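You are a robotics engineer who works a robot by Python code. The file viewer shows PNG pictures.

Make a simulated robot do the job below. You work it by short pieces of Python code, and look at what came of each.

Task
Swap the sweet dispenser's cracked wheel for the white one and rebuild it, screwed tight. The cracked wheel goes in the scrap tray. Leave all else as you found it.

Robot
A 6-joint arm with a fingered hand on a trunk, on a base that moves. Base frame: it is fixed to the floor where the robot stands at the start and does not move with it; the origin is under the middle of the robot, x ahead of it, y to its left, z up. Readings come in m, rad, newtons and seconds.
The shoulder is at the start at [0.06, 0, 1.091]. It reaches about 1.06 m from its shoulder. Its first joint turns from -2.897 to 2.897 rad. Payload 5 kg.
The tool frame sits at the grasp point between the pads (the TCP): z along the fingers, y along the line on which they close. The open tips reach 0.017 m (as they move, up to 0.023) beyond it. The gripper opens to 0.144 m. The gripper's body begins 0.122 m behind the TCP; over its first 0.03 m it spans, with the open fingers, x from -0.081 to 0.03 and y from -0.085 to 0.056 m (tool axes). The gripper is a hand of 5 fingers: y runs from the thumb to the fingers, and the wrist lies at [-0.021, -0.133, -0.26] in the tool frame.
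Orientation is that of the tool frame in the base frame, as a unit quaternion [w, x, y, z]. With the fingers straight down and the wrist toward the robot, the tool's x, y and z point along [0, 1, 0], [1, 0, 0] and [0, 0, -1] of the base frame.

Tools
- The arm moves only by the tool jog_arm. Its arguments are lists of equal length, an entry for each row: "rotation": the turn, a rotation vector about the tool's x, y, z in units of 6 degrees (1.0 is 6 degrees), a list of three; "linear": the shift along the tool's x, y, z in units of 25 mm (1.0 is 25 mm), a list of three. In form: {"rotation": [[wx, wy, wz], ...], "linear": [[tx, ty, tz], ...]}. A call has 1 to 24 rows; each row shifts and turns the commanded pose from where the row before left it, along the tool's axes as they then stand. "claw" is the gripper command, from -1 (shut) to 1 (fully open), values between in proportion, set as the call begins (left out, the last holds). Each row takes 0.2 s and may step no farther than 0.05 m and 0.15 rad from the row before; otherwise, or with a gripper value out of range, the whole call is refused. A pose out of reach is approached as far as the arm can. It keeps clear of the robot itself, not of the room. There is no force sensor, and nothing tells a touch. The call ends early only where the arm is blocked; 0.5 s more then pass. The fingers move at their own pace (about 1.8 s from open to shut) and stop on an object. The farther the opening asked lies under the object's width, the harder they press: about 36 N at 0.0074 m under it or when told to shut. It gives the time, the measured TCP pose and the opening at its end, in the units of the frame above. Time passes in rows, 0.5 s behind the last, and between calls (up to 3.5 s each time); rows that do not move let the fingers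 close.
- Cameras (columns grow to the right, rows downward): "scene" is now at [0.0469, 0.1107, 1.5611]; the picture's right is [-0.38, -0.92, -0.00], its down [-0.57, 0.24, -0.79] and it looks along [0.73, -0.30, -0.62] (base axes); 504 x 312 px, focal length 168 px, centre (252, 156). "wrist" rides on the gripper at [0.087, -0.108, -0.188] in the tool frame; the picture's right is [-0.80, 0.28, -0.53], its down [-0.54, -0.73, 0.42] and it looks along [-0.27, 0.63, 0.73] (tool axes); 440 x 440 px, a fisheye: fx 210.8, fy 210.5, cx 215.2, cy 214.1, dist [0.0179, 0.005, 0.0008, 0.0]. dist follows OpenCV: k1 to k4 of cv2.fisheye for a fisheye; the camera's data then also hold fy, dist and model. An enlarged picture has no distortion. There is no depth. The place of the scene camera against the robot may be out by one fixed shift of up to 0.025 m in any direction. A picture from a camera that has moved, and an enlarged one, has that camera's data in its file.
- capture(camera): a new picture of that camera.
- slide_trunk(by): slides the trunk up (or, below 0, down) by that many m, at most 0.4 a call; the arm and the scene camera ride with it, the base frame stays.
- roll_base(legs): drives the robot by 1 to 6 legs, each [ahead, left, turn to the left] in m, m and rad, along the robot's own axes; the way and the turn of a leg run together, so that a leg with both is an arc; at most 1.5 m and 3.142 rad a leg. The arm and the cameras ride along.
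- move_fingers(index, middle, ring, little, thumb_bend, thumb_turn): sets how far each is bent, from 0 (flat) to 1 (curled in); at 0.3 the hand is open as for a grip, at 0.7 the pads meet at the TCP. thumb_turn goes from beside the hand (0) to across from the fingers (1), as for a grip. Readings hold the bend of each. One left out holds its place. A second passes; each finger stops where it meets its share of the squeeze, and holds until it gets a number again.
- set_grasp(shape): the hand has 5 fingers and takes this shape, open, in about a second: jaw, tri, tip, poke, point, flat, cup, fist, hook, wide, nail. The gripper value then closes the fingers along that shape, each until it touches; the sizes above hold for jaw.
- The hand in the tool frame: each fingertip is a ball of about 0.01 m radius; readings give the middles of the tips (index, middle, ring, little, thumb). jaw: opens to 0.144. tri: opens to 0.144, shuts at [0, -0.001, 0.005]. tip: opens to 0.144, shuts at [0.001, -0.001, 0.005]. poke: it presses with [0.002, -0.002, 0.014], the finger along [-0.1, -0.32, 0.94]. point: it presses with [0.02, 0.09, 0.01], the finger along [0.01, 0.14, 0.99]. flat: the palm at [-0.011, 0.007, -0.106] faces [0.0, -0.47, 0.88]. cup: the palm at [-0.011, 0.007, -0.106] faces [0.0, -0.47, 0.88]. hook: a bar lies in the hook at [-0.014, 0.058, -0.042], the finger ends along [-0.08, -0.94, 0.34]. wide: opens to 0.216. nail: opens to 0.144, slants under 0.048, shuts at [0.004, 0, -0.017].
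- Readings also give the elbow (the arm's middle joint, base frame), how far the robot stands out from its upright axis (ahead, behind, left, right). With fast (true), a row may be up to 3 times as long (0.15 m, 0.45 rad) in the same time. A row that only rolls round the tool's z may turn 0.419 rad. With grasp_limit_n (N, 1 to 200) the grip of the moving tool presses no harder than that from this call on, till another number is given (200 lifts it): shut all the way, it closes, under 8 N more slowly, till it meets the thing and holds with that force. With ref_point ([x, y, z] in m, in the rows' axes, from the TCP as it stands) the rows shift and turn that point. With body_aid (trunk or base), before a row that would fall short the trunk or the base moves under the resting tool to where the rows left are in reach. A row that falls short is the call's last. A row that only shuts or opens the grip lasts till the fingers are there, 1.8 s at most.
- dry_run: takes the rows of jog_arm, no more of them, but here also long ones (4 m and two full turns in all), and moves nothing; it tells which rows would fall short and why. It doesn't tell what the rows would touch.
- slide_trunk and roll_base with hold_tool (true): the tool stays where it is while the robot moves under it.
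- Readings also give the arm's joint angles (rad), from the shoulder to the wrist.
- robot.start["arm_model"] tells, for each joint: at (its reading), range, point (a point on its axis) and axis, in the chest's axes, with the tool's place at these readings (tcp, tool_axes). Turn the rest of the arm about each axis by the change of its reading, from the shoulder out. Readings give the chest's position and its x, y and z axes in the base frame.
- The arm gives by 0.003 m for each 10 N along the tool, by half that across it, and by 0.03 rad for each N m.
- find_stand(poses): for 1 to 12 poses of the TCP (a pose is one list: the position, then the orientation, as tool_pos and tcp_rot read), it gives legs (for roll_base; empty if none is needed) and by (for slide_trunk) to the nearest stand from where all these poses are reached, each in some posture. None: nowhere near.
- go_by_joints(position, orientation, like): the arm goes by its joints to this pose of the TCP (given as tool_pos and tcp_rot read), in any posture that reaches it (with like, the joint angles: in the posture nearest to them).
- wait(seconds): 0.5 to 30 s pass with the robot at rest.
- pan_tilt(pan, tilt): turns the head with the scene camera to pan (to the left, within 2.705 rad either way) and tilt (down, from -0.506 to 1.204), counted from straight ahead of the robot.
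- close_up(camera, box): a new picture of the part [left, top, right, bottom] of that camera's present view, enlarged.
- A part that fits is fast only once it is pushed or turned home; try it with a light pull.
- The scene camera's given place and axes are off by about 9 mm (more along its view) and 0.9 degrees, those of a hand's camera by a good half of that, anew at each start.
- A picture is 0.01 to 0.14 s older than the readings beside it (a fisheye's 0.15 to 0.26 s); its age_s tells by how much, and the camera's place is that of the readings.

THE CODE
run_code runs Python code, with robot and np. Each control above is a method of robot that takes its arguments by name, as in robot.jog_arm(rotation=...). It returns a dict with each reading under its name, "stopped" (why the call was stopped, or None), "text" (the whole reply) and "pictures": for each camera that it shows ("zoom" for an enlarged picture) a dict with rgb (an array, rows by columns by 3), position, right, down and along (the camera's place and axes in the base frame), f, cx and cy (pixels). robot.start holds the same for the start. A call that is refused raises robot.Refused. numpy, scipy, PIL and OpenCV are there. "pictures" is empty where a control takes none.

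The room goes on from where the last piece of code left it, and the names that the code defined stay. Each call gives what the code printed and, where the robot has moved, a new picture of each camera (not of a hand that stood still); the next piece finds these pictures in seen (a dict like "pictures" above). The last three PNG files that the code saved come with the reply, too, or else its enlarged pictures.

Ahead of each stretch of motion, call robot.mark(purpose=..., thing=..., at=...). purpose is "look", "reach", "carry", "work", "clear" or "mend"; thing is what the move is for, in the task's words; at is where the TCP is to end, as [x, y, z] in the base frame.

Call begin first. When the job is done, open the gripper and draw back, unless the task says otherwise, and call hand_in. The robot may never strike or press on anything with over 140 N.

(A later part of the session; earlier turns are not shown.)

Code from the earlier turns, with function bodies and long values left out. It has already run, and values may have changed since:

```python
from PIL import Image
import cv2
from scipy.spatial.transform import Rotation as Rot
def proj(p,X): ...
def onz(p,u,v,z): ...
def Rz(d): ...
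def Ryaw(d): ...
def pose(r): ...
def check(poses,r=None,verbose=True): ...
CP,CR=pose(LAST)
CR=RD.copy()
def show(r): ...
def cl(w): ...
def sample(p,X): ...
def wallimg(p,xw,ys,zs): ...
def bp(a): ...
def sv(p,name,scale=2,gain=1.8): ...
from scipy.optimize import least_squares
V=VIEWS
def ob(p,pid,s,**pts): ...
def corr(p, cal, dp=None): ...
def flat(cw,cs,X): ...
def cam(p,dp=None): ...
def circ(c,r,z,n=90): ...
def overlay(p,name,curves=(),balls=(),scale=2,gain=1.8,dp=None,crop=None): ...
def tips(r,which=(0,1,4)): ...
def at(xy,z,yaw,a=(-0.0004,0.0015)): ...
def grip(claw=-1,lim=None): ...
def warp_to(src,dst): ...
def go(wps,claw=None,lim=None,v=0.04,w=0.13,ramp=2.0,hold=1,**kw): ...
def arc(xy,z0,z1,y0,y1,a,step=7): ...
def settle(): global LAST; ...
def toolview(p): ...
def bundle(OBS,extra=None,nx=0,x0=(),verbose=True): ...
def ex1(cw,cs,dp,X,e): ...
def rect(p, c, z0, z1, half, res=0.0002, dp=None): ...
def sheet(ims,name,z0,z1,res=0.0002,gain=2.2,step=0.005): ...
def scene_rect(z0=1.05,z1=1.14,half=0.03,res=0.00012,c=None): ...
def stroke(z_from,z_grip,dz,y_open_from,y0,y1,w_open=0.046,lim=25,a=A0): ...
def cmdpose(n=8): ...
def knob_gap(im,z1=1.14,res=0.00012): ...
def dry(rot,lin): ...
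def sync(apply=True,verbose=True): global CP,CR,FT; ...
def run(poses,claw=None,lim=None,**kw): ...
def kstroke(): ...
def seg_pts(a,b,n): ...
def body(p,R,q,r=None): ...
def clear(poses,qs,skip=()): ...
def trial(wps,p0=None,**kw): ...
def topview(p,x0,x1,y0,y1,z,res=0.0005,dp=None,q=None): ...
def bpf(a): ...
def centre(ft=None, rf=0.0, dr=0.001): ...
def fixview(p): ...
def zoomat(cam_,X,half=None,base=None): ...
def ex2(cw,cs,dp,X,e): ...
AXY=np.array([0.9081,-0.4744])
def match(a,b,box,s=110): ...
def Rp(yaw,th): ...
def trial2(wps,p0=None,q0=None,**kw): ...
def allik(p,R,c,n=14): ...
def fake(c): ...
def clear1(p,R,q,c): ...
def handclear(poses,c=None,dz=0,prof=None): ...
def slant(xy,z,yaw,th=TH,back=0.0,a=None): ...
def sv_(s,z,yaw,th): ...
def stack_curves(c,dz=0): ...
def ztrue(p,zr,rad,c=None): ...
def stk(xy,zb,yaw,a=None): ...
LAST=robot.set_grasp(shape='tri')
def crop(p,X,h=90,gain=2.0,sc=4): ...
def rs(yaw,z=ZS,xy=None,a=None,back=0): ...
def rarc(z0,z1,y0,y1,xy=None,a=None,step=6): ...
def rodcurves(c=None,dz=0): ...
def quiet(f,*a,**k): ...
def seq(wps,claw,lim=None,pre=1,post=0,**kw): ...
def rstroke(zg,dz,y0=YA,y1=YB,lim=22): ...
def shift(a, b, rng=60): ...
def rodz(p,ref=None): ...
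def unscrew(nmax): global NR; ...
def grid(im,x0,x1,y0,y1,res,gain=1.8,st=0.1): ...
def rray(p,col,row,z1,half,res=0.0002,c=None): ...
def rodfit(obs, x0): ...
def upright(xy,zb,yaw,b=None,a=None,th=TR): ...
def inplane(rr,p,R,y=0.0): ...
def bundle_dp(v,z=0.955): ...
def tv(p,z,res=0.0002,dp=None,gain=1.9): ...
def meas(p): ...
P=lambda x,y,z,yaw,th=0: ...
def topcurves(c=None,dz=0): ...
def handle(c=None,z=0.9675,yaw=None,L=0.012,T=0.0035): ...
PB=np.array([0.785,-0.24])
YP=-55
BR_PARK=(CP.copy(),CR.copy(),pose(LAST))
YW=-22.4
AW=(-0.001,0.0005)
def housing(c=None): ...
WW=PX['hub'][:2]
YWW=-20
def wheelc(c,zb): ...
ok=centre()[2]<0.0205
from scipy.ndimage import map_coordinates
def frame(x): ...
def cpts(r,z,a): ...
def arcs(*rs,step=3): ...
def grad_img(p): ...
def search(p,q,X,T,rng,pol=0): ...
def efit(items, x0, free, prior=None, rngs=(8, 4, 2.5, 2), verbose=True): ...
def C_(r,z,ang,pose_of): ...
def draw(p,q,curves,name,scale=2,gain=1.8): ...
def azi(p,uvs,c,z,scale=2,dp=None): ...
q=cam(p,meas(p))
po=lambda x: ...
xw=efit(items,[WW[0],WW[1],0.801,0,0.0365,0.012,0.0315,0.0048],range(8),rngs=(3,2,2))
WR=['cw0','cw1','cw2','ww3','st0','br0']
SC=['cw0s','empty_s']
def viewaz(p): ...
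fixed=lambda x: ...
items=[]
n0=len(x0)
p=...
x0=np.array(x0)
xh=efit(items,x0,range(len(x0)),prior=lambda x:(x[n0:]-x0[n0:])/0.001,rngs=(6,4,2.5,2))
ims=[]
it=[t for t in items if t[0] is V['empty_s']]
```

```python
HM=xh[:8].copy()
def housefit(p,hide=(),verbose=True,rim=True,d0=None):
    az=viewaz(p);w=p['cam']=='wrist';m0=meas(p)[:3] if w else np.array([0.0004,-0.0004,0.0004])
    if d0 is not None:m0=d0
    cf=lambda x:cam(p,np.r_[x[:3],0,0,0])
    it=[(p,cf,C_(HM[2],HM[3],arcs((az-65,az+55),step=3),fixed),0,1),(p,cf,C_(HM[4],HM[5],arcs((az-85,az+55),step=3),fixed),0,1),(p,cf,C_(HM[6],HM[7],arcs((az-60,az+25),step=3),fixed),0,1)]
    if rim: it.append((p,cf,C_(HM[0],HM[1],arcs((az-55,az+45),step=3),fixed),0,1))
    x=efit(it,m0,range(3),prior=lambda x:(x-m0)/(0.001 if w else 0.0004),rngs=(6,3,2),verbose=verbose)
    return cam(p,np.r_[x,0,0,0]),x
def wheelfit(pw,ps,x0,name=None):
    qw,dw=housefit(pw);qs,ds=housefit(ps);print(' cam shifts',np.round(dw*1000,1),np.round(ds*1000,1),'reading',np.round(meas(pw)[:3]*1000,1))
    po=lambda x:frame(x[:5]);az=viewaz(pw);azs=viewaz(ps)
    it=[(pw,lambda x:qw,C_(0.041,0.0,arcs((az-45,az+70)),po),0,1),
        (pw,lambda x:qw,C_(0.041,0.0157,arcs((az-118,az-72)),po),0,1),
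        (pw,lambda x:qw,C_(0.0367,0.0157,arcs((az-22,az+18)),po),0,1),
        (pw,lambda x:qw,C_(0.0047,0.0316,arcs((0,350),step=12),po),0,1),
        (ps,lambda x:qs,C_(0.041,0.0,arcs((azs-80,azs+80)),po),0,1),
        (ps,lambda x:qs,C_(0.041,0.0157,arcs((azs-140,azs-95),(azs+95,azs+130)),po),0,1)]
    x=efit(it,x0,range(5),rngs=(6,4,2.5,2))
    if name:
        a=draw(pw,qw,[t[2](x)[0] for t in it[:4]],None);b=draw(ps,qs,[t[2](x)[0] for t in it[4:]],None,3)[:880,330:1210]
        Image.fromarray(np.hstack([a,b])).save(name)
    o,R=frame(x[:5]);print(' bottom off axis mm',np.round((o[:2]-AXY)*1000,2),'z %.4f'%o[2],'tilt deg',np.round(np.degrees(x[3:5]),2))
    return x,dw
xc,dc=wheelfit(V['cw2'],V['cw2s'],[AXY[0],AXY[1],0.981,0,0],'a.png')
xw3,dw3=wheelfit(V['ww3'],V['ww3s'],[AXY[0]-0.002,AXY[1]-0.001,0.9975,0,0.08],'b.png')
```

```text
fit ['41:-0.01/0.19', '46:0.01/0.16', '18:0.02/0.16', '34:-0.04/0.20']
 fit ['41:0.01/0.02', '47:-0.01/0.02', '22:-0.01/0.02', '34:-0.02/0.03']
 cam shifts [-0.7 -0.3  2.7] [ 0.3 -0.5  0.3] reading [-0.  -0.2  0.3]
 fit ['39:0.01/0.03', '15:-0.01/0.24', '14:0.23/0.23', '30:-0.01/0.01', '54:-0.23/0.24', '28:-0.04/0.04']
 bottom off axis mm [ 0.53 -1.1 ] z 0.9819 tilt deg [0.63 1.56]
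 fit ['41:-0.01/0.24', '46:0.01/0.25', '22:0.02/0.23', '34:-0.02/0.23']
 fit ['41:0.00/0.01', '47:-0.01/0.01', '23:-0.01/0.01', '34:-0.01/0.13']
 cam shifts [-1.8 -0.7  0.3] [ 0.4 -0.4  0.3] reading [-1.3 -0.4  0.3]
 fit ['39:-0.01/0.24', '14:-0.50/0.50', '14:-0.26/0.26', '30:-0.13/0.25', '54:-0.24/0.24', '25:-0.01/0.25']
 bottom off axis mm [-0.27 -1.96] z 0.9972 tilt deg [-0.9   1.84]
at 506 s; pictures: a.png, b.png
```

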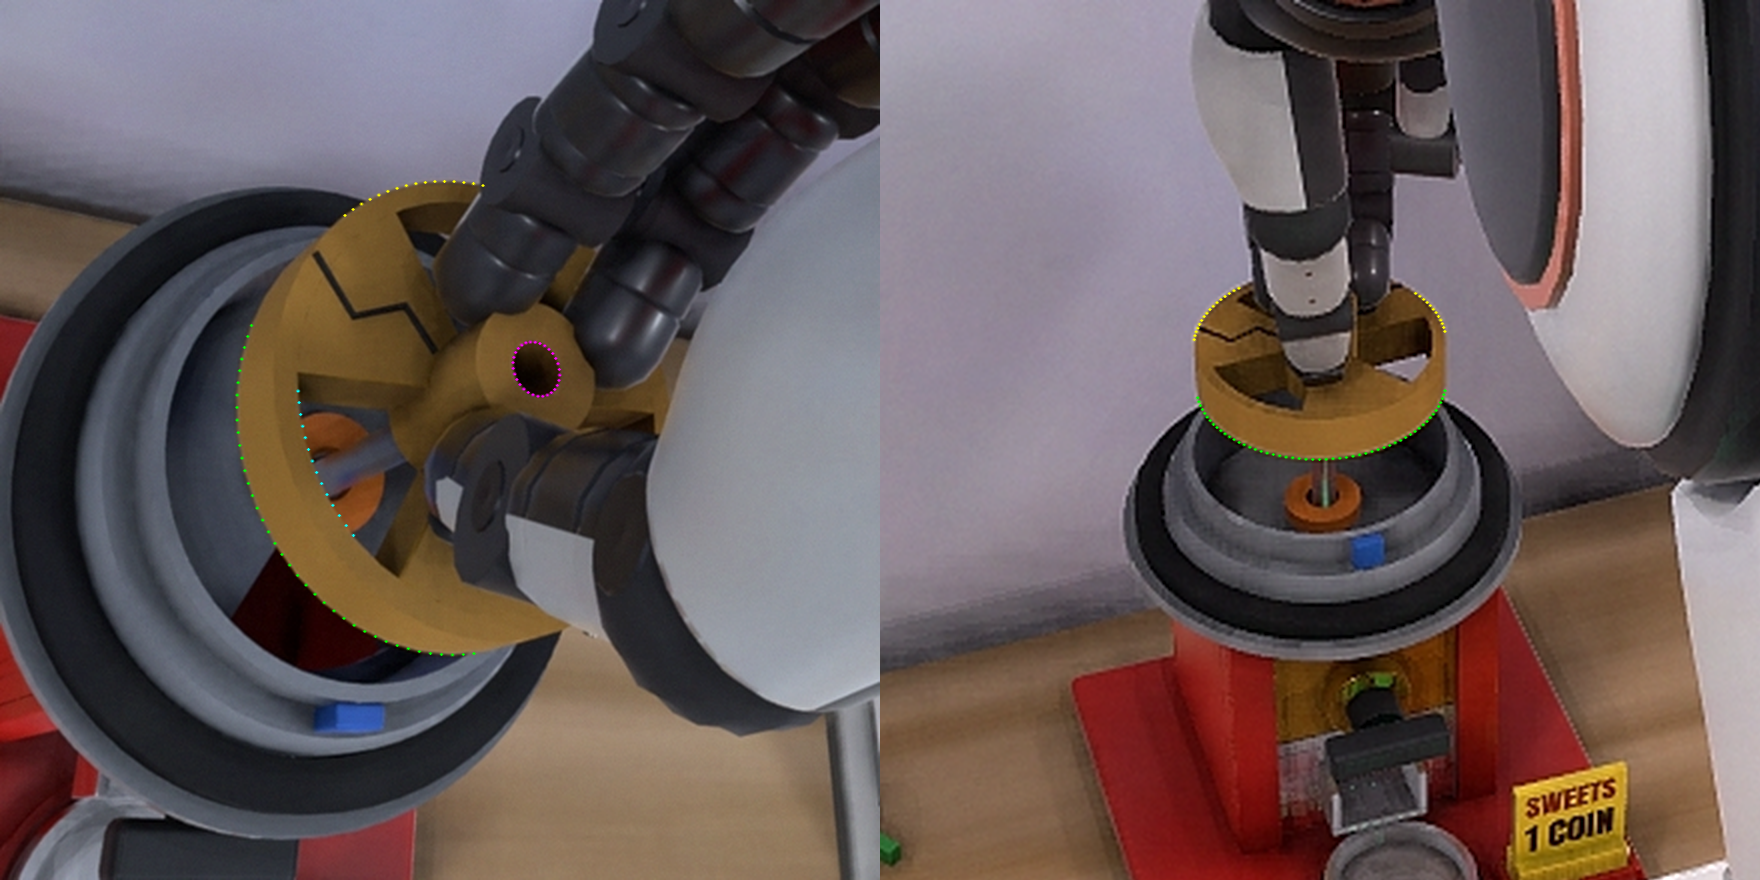

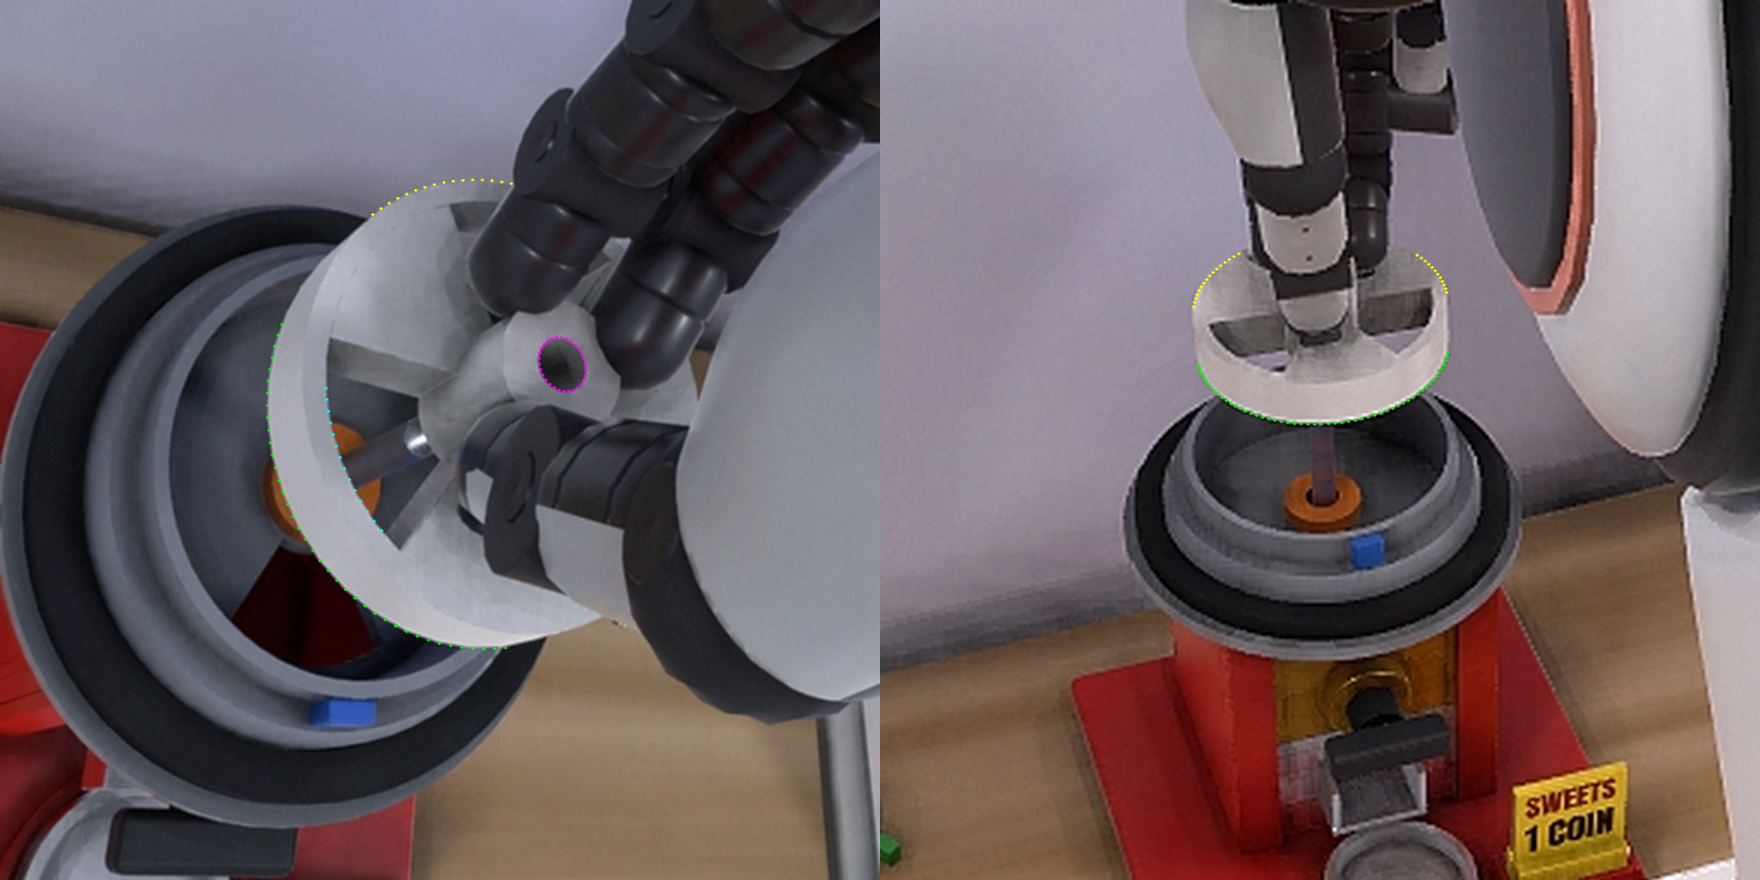

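```python
POST=AXY+np.array([0.0003,-0.0007])
def level(x,dw,target,R0=None,p0=None,keep=0.0):
    # hand pose that puts the held part's origin at target, upright; keep: share of the arm's present offset expected to stay
    o,Ro=frame(x[:5]);R0=CR if R0 is None else R0;p0=CP if p0 is None else p0
    b=R0.T@(o-(p0+dw*(1-keep)));Rn=Rot.from_rotvec([-x[3],-x[4],0]).as_matrix()@R0
    return (np.array(target)-Rn@b,Rn)
t=level(xw3,dw3,np.r_[POST,0.9912],keep=0.3);print(t[0]-CP)
r=go([t],v=0.005,hold=0);W=settle()
V['ww4']=zoomat('wrist',np.r_[AXY,0.985],60);V['ww4s']=zoomat('scene',np.r_[AXY,0.98])
xw4,dw4=wheelfit(V['ww4'],V['ww4s'],[POST[0],POST[1],0.9912,0,0],'a.png')
```

```text
[-0.0018  0.0002 -0.0058]
rows 3 max dq 0.04 err 0.0000 min|j6| 0.46 end q [ 0.1806  0.4819  0.      1.6164 -0.4001  0.4558  0.3294]
t 506.7 pos [ 0.9043 -0.4727  1.0241] yaw -22.4 tilt 1.73 w 0.0141 err mm [-1.6  0.3 -1.2] rot err deg [-0.11  0.26 -0.01] stopped None
  sync: shift mm [ 0.09  0.02 -0.12] turn deg [ 0.03 -0.02  0.01] rms 0.25 ->  [ 0.906  -0.473   1.0252] yaw -22.43 reading-start mm [-1.7  0.3 -1.1]
 fit ['41:0.00/0.23', '46:0.01/0.18', '21:0.03/0.06', '34:-0.03/0.21']
 fit ['41:-0.01/0.01', '47:-0.01/0.01', '23:-0.01/0.01', '34:-0.01/0.01']
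 cam shifts [-2.9 -0.6  1.2] [ 0.4 -0.4  0.4] reading [-1.7  0.2 -1.1]
 fit ['39:-0.04/0.25', '14:-0.84/0.84', '14:-0.02/0.02', '30:-0.27/0.28', '54:-0.25/0.25', '27:-0.09/0.22']
 bottom off axis mm [-1.82 -0.53] z 0.9920 tilt deg [ 1.65 -0.17]
at 507 s; pictures: scene, wrist, a.png
```

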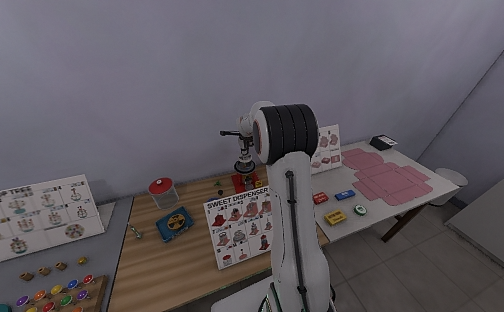

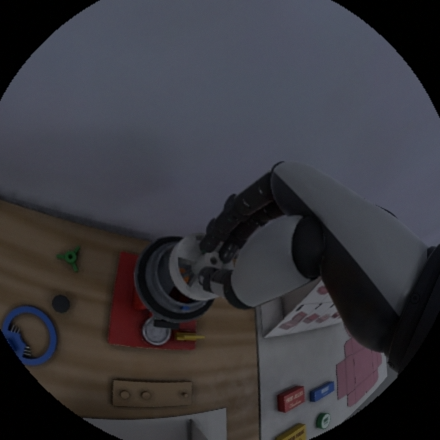

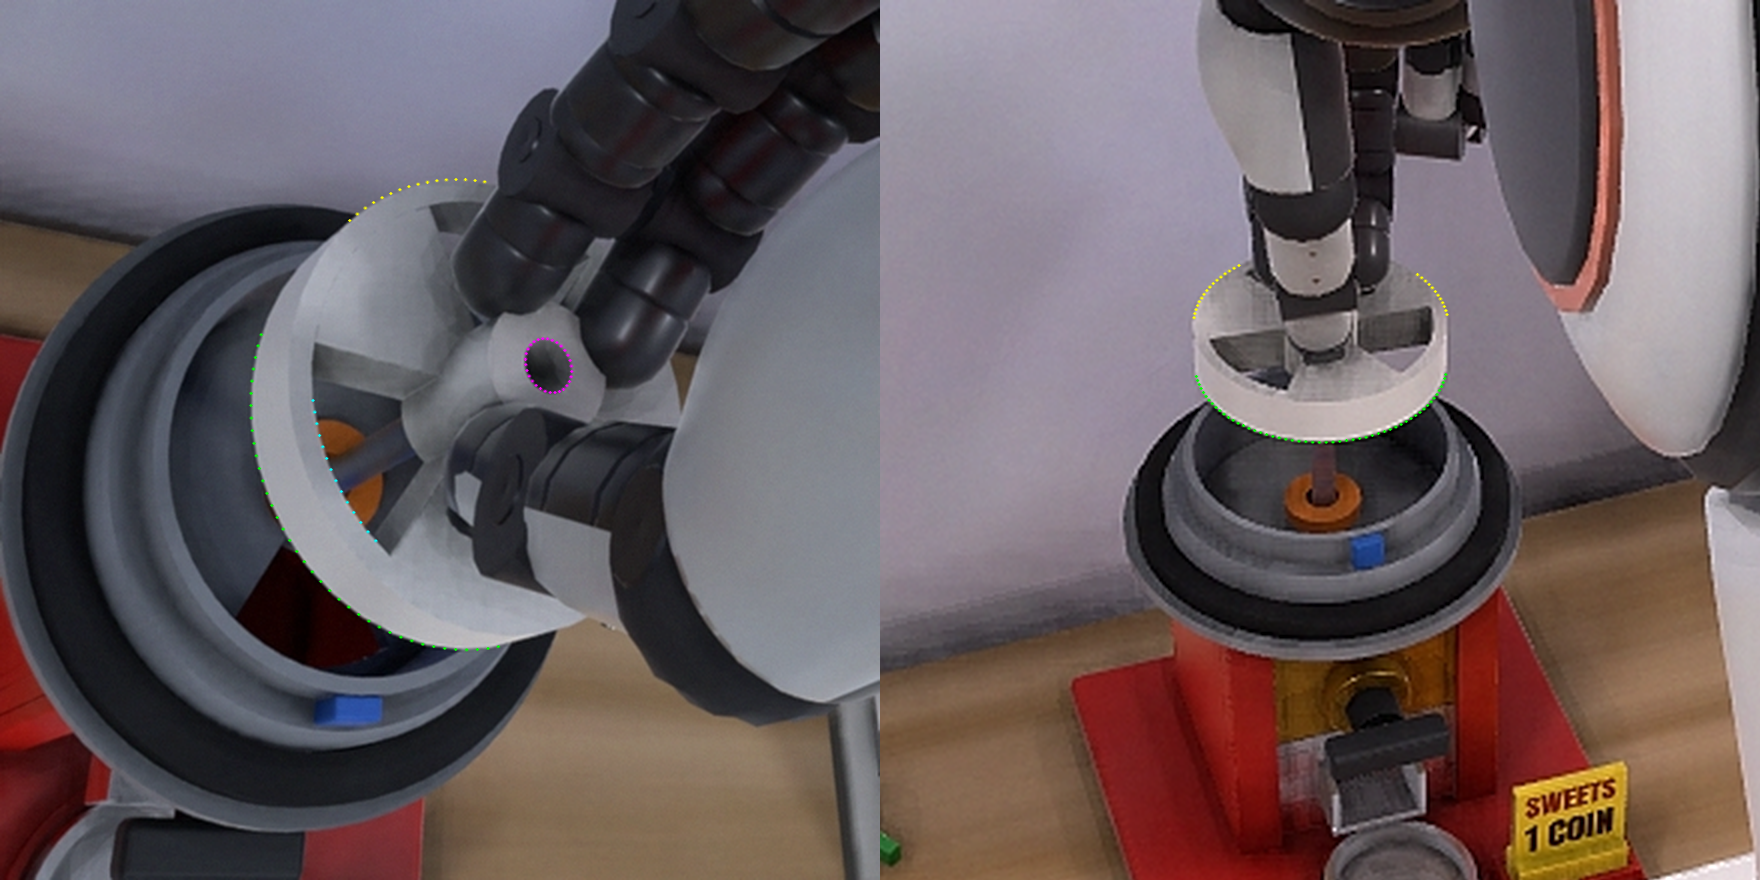

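```python
p1=CP+np.array([0.0021,-0.0001,-0.001])
r=go([(p1,CR,0.002),(p1+[0,0,-0.009],CR,0.003)],hold=0);W=settle();print(FT[[0,1,4]])
V['ww5']=zoomat('wrist',np.r_[AXY,0.98],60);V['ww5s']=zoomat('scene',np.r_[AXY,0.98])
xw5,dw5=wheelfit(V['ww5'],V['ww5s'],[POST[0],POST[1],0.982,0.02,0],'a.png')
```

```text
rows 6 max dq 0.01 err 0.0000 min|j6| 0.44 end q [ 0.1802  0.5     0.      1.6159 -0.4068  0.4361  0.3479]
t 508.7 pos [ 0.9086 -0.472   1.0163] yaw -22.2 tilt 2.19 w 0.014 err mm [0.5 1.1 1.1] rot err deg [ 0.11 -0.1   0.23] stopped None
  sync: shift mm [-0.16 -0.1   0.25] turn deg [-0.01 -0.01  0.  ] rms 0.24 ->  [ 0.9079 -0.4732  1.0154] yaw -22.42 reading-start mm [0.7 1.2 0.9]
[[ 0.012   0.016   0.0061]
 [-0.0129  0.016   0.0049]
 [-0.0009 -0.0178  0.0039]]
 fit ['41:0.01/0.23', '46:0.02/0.22', '21:0.02/0.03', '34:-0.01/0.24']
 fit ['41:0.01/0.01', '47:-0.01/0.02', '23:-0.00/0.01', '34:-0.13/0.24']
 cam shifts [-0.9  0.6  2.7] [ 0.4 -0.4  0.4] reading [0.7 1.2 0.9]
 fit ['39:0.00/0.01', '15:-0.24/0.24', '14:0.02/0.03', '30:-0.21/0.21', '54:-0.00/0.02', '23:0.01/0.25']
 bottom off axis mm [ 1.01 -0.47] z 0.9830 tilt deg [0.04 0.26]
at 509 s; pictures: scene, wrist, a.png
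```

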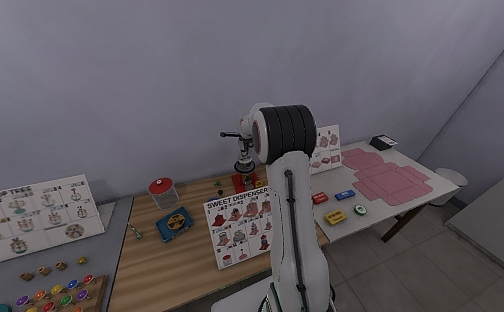

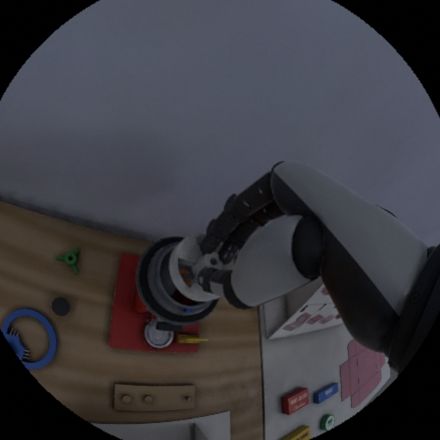

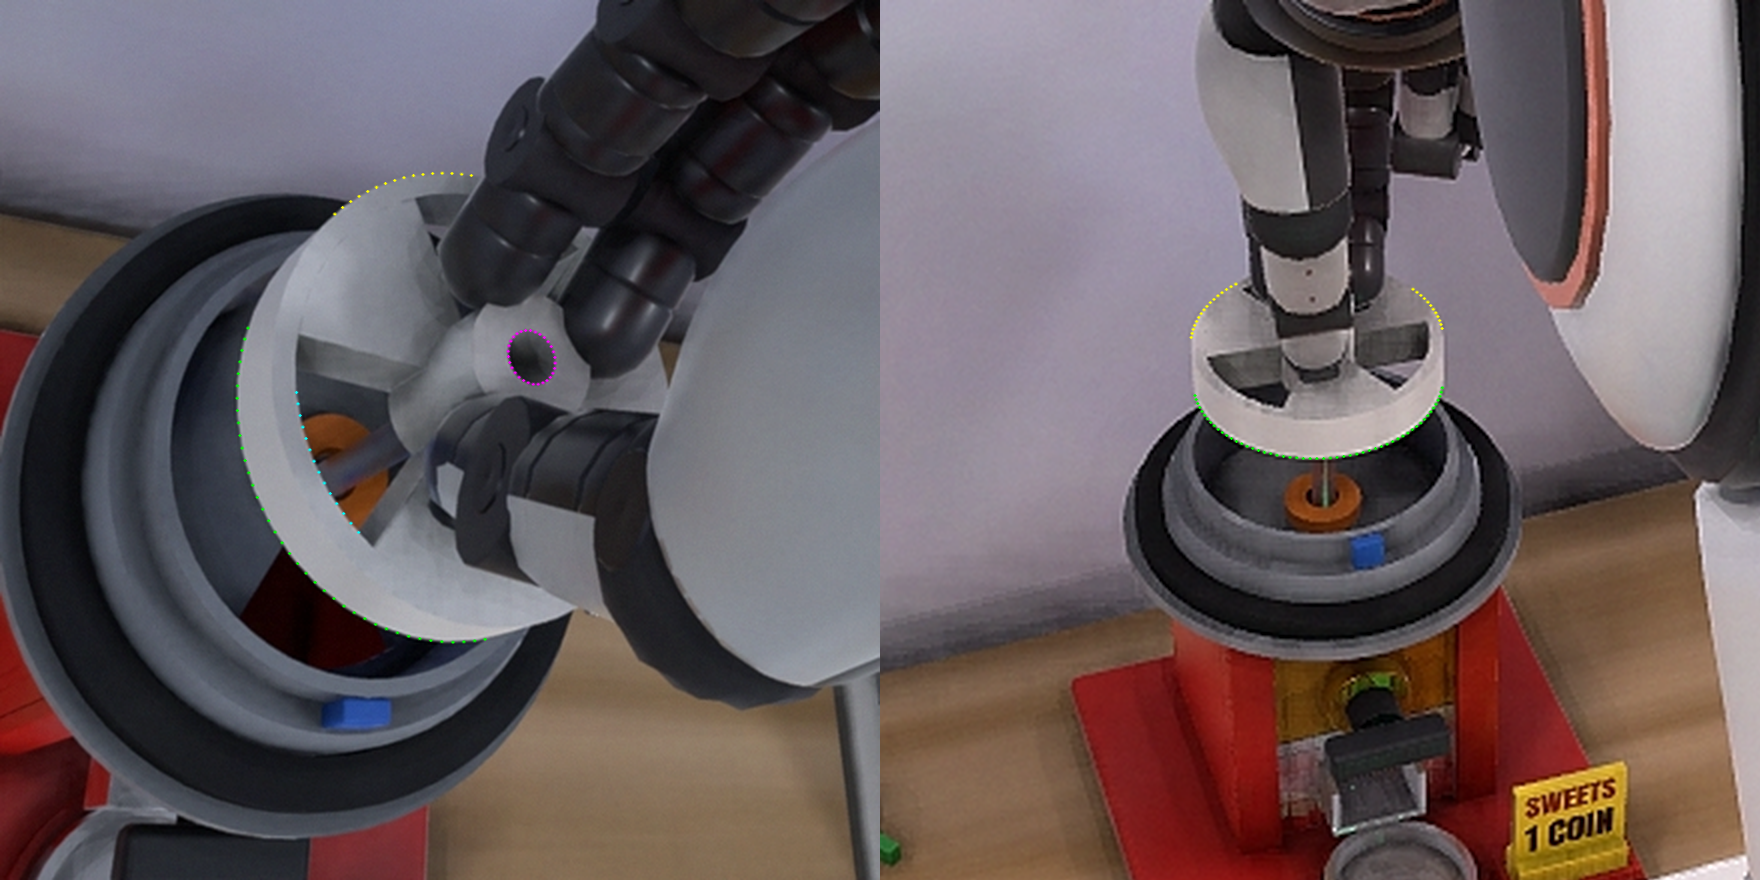

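```python
p1=CP+np.array([-0.0004,0,-0.033]);p2=CP+np.array([-0.0004,0,-0.0525])
r=go([(p1,CR,0.009),(p2,CR,0.005)],hold=0);W=settle();print(FT[[0,1,4]])
V['ww6']=zoomat('wrist',np.r_[AXY,0.955],60);V['ww6s']=zoomat('scene',np.r_[AXY,0.98])
sv({'rgb':np.hstack([V['cw1']['rgb'],V['ww6']['rgb']])},'a.png',2,1.9)
sheet([rect(V[k],AXY,0.9,1.0,0.06,0.00015) for k in('cw1s','ww6s')],'b.png',0.9,1.0,0.00015,gain=1.8)
```

```text
rows 9 max dq 0.02 err 0.0000 min|j6| 0.32 end q [ 0.1804  0.5705  0.      1.6485 -0.4814  0.3233  0.4859]
t 511.4 pos [ 0.9075 -0.4718  0.9645] yaw -22.2 tilt 2.43 w 0.0141 err mm [0.  1.4 1.6] rot err deg [ 0.16 -0.35  0.23] stopped None
  sync: shift mm [ 0.1   0.02 -0.2 ] turn deg [0.02 0.   0.01] rms 0.29 ->  [ 0.9076 -0.4732  0.9627] yaw -22.41 reading-start mm [-0.1  1.4  1.8]
[[ 0.012   0.0161  0.005 ]
 [-0.0129  0.0161  0.0051]
 [-0.001  -0.018   0.0041]]
at 512 s; pictures: scene, wrist, a.png, b.png
```

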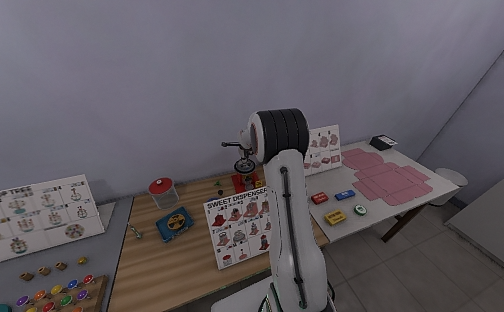

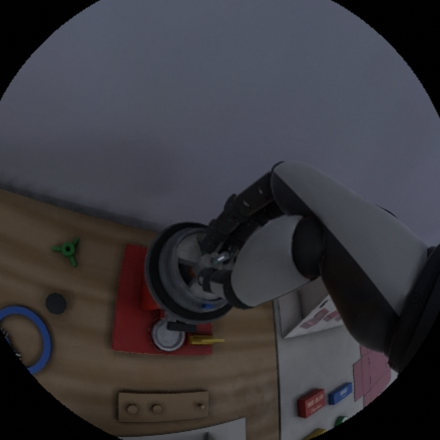

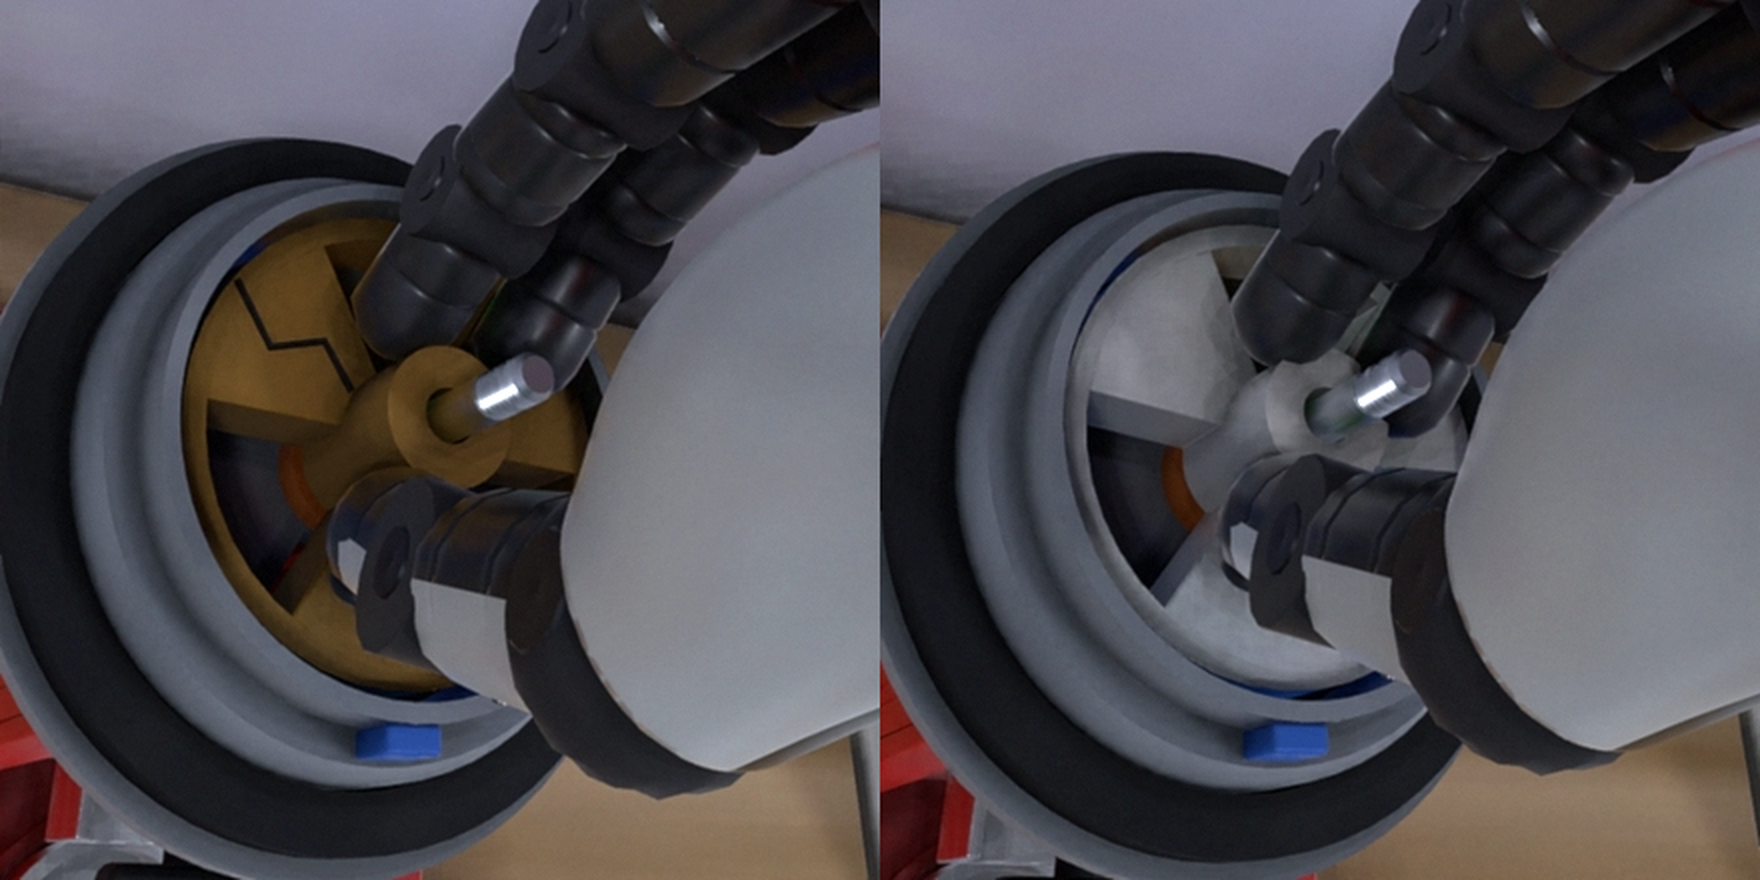

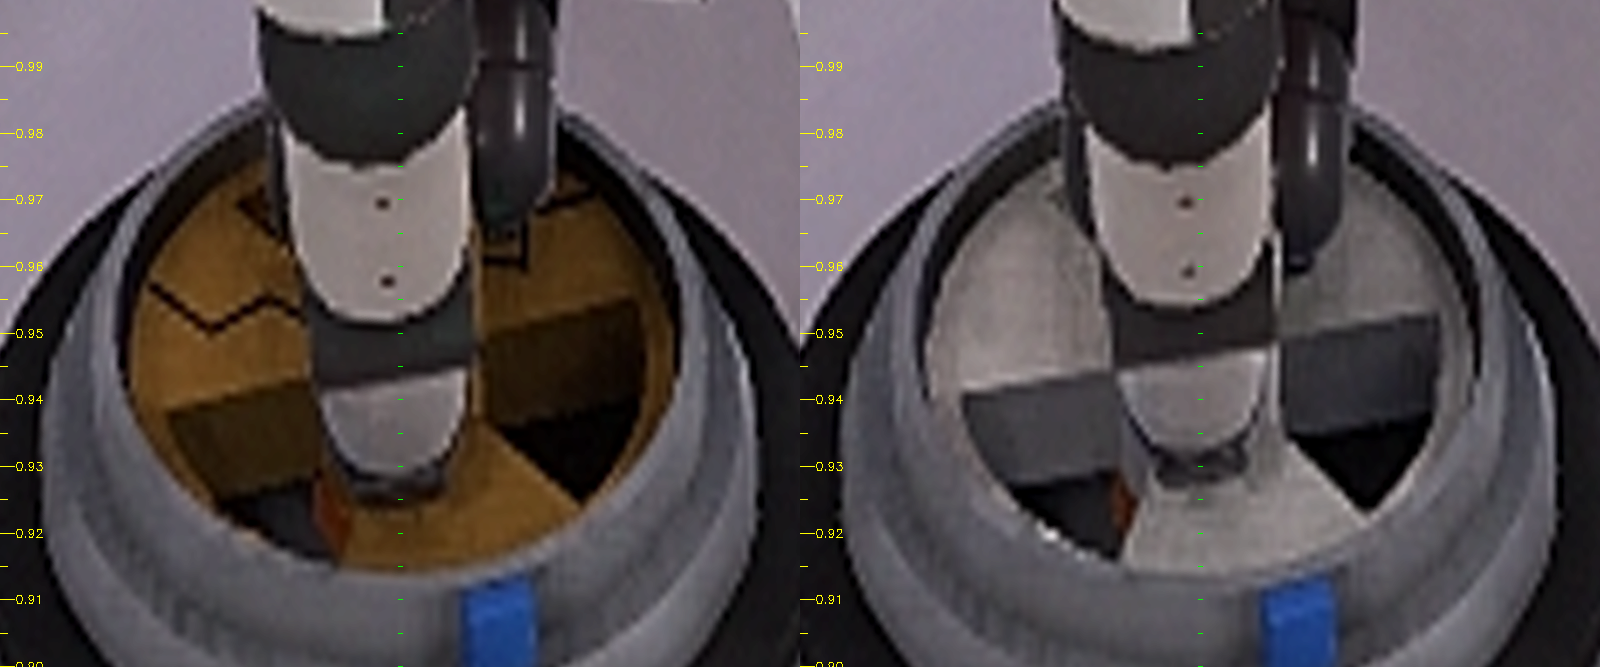

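```python
robot.mark(purpose='clear',thing='white wheel',at=[AXY[0],AXY[1],1.02])
r=grip(cl(0.032))
hp=BR_PARK[0][:2]+(BR_PARK[1]@np.array([0.003,-0.002,0]))[:2];print(hp)
wps=[(np.r_[CP[:2],1.025],Ryaw(YW),0.02),at([0.865,-0.39],1.035,-32,(0,0)),at([0.79,-0.25],0.98,-48,(0,0)),at(hp,0.90,YP,(0,0)),at(hp,0.855,YP,(0,0))+(0.02,)]
print(trial(wps))
robot.mark(purpose='reach',thing='blue ring',at=[hp[0],hp[1],0.827])
r=go(wps,hold=0);W=settle()
V['br7']=zoomat('wrist',np.r_[PB+[-0.005,0.008],0.815],58)
overlay(V['br7'],'a.png',[handle(hp,0.8232,YP),circ(PB,0.05,0.811,120),circ(PB,0.039,0.811,120)],scale=2,dp=meas(V['br7']),gain=2.5)
V['ww7s']=zoomat('scene',np.r_[AXY,0.98]);sv(V['ww7s'],'b.png',3)
```

```text
t 513.4 pos [ 0.9084 -0.4717  0.9642] yaw -22.2 tilt 2.43 w 0.0318 err mm [0.8 1.5 1.5] rot err deg [ 0.14 -0.35  0.22] stopped None
  sync: shift mm [-0.04 -0.06  0.04] turn deg [-0.02  0.   -0.02] rms 0.26 ->  [ 0.9076 -0.4733  0.9628] yaw -22.43 reading-start mm [0.8 1.6 1.4]
[ 0.7646 -0.211 ]
('rows 16 dq 0.23 err 0.0000 j6 0.35', {'card': 0.043, 'wall': 0.07, 'disp': 0.071, 'stack': 0.097, 'rod': 0.06, 'rodpark': 0.193, 'ring': 0.098}, array([-0.46,  0.64,  0.  ,  1.86, -1.22,  0.94,  1.92]))
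rows 16 max dq 0.23 err 0.0000 min|j6| 0.35 end q [-0.4551  0.6401  0.      1.8561 -1.2216  0.9351  1.9245]
t 517.8 pos [ 0.7659 -0.2101  0.8552] yaw -54.7 tilt 0.26 w 0.0318 err mm [1.3 0.9 0.2] rot err deg [0.04 0.25 0.28] stopped None
  sync: shift mm [-0.18  0.11 -0.17] turn deg [-0.02 -0.01  0.  ] rms 0.24 ->  [ 0.7644 -0.2109  0.8548] yaw -55.00 reading-start mm [1.5 0.8 0.4]
at 518 s; pictures: scene, wrist, a.png, b.png
```

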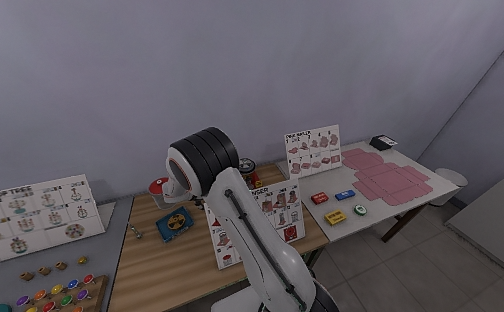

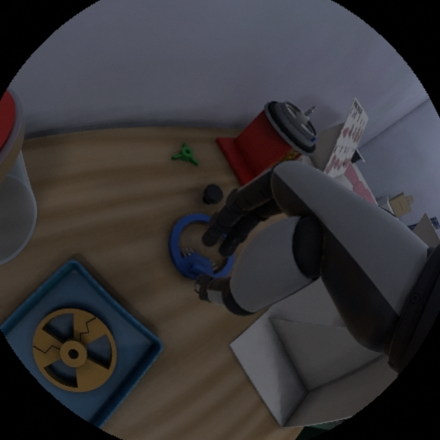

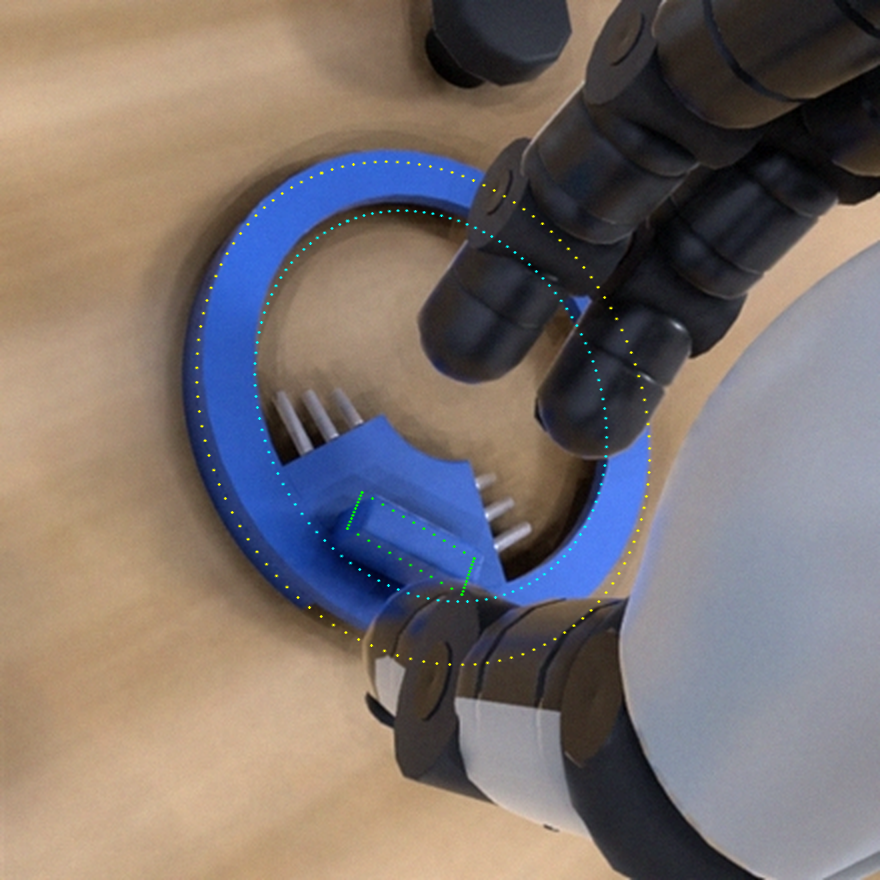

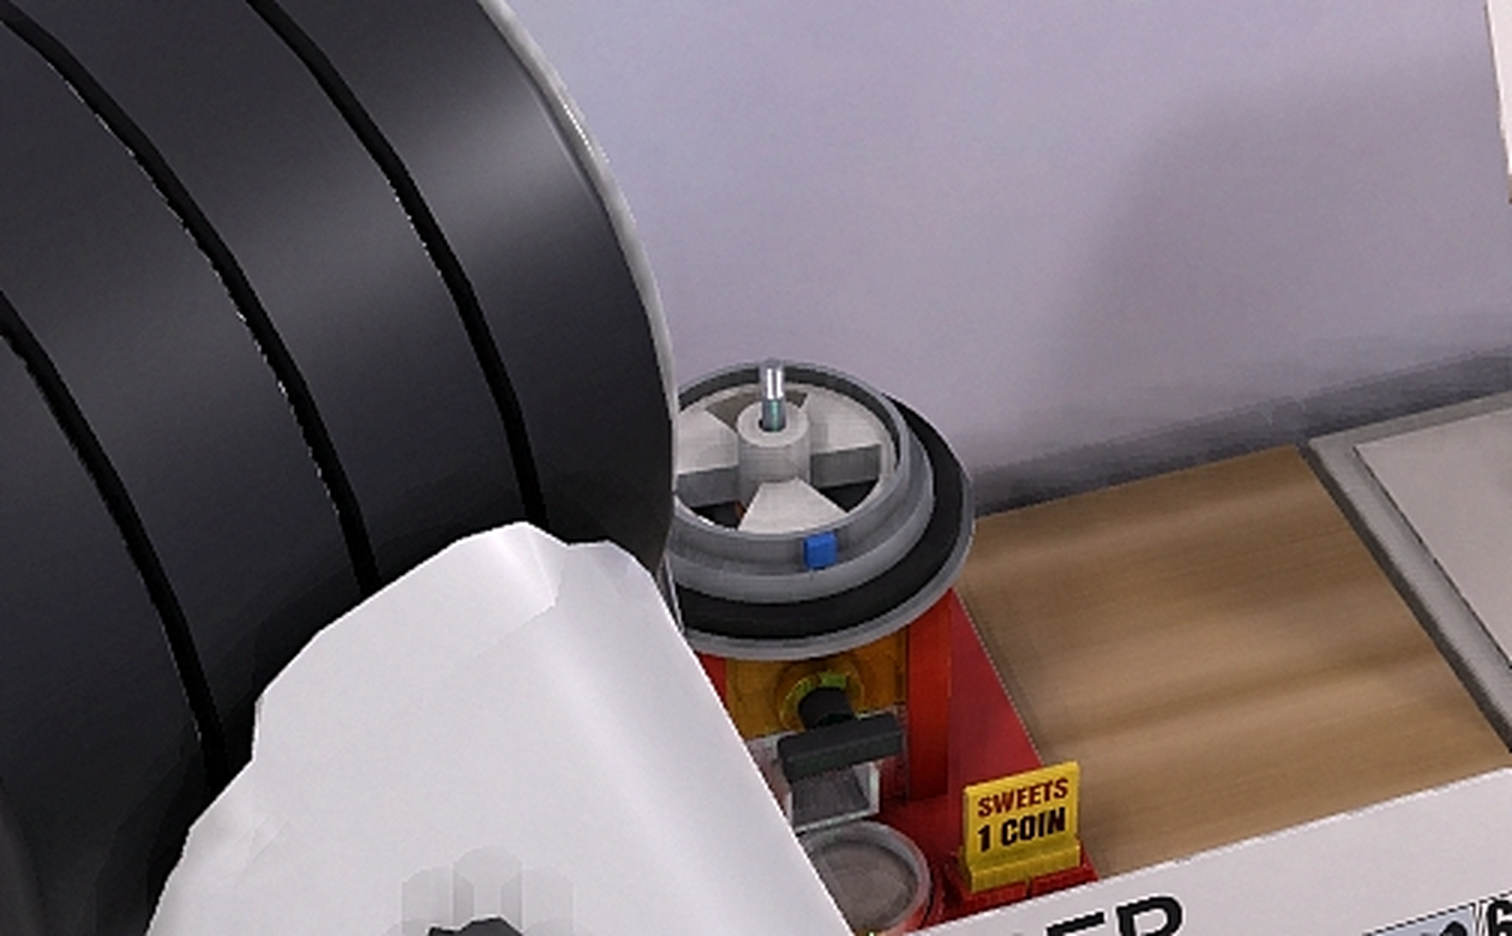

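```python
def L_(a,b,pose_of,n=14):
    def m(x):
        o,R=pose_of(x);A=np.array(a(x) if callable(a) else a,float);B_=np.array(b(x) if callable(b) else b,float);t=np.linspace(0,1,n)[:,None]
        return o+(A+(B_-A)*t)@R.T,np.tile((B_-A)/np.linalg.norm(B_-A)@R.T,(n,1))
    return m
pol=lambda r,a,z=0:[r*np.cos(np.radians(a)),r*np.sin(np.radians(a)),z]
# x: pose(6), outer r, inner r, skirt depth, plate half angle (x1e-3 deg)
def ringitems(p,q,po,far=True,g=None,right=True):
    az=viewaz2(q,po(g))-np.degrees(g[5])
    it=[(p,lambda x:q,C_(lambda x:x[6],lambda x:-x[8],arcs((az-40,min(az+45,160))),po),0,1),
        (p,lambda x:q,C_(lambda x:x[6],0,arcs((az-130,az-85)),po),0,1),
        (p,lambda x:q,C_(lambda x:x[7],0,arcs((az-70,138)),po),0,1),
        (p,lambda x:q,L_(lambda x:pol(0.018,180-x[9]*1000),lambda x:pol(0.037,180-x[9]*1000),po),0,1)]
    if right: it.append((p,lambda x:q,L_(lambda x:pol(0.016,180+x[9]*1000),lambda x:pol(0.037,180+x[9]*1000),po),0,1))
    return it
def viewaz2(q,fr): d=q['position']-fr[0];return np.degrees(np.arctan2(d[1],d[0]))%360
po=lambda x:frame(x[:6])
g=np.array([AXY[0],AXY[1],0.956,0,0,np.radians(-2.4),0.0505,0.039,0.009,0.036])
it=[];Q={}
for k in('br0','st0'):
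    Q[k],d=housefit(V[k],rim=False);it+=ringitems(V[k],Q[k],po,g=g)
Q['st0s'],_=housefit(V['st0s'],rim=False);q=Q['st0s'];azs=viewaz(V['st0s'])+2.4
it+=[(V['st0s'],lambda x:q,C_(lambda x:x[6],0,arcs((azs-150,azs-95),(azs+95,azs+130)),po),0,1),(V['st0s'],lambda x:q,C_(lambda x:x[6],lambda x:-x[8],arcs((azs-70,165),(195,azs+70)),po),0,1)]
xr=efit(it,g,[0,1,2,5,6,7,8,9],rngs=(5,3,2,2));print(xr,np.degrees(xr[5]),(xr[:2]-AXY)*1000)
RM=xr.copy()
ims=[draw(V[k],Q[k],[t[2](xr)[0] for t in it if t[0] is V[k]],None) for k in('br0','st0')]
Image.fromarray(np.hstack(ims)).save('a.png')
p=V['br7'];q7=cam(p,meas(p));g=np.r_[PB+[0.002,0.001],0.811,0,0,np.radians(YP),RM[6:]]
it=ringitems(p,q7,po,g=g)+[(p,lambda x:q7,C_(RM[6],0,arcs((-115,-75)),po),0,1)]
x7=efit(it,g,[0,1,2,5],rngs=(6,3,2,2));print(x7[:3],np.degrees(x7[5]))
o,R=frame(x7[:6]);H7=(o+R@np.array([-0.0365,0,0]))[:2];print('handle',H7,H7-hp)
draw(p,q7,[t[2](x7)[0] for t in it]+[handle(H7,x7[2]+0.0122,np.degrees(x7[5]))],'b.png',gain=2.5);
```

```text
fit ['39:-0.04/0.23', '46:0.00/0.20', '29:0.00/0.24']
 fit ['41:-0.00/0.23', '28:0.00/0.23', '5:0.03/0.11']
 fit ['41:-0.01/0.01', '47:-0.01/0.01', '22:-0.00/0.01']
 fit ['18:-0.04/0.12', '15:-1.39/1.48', '20:-0.01/0.20', '14:-0.46/0.47', '14:0.41/0.41', '9:-1.45/1.45', '15:0.16/0.17', '12:-0.03/0.21', '9:0.53/0.53', '14:-0.30/0.33', '29:0.39/0.39', '19:2.18/2.18']
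[ 0.9086 -0.475   0.9555  0.      0.     -0.0375  0.0503  0.04    0.0099  0.0382] -2.1487826622347566 [ 0.4529 -0.5674]
 fit ['15:0.21/0.83', '12:-0.62/0.87', '-', '14:-0.00/0.24', '-', '14:0.06/0.64']
[ 0.787  -0.2384  0.8132] -51.973594196412165
handle [ 0.7646 -0.2096] [-0.      0.0013]
at 518 s; pictures: a.png, b.png
```

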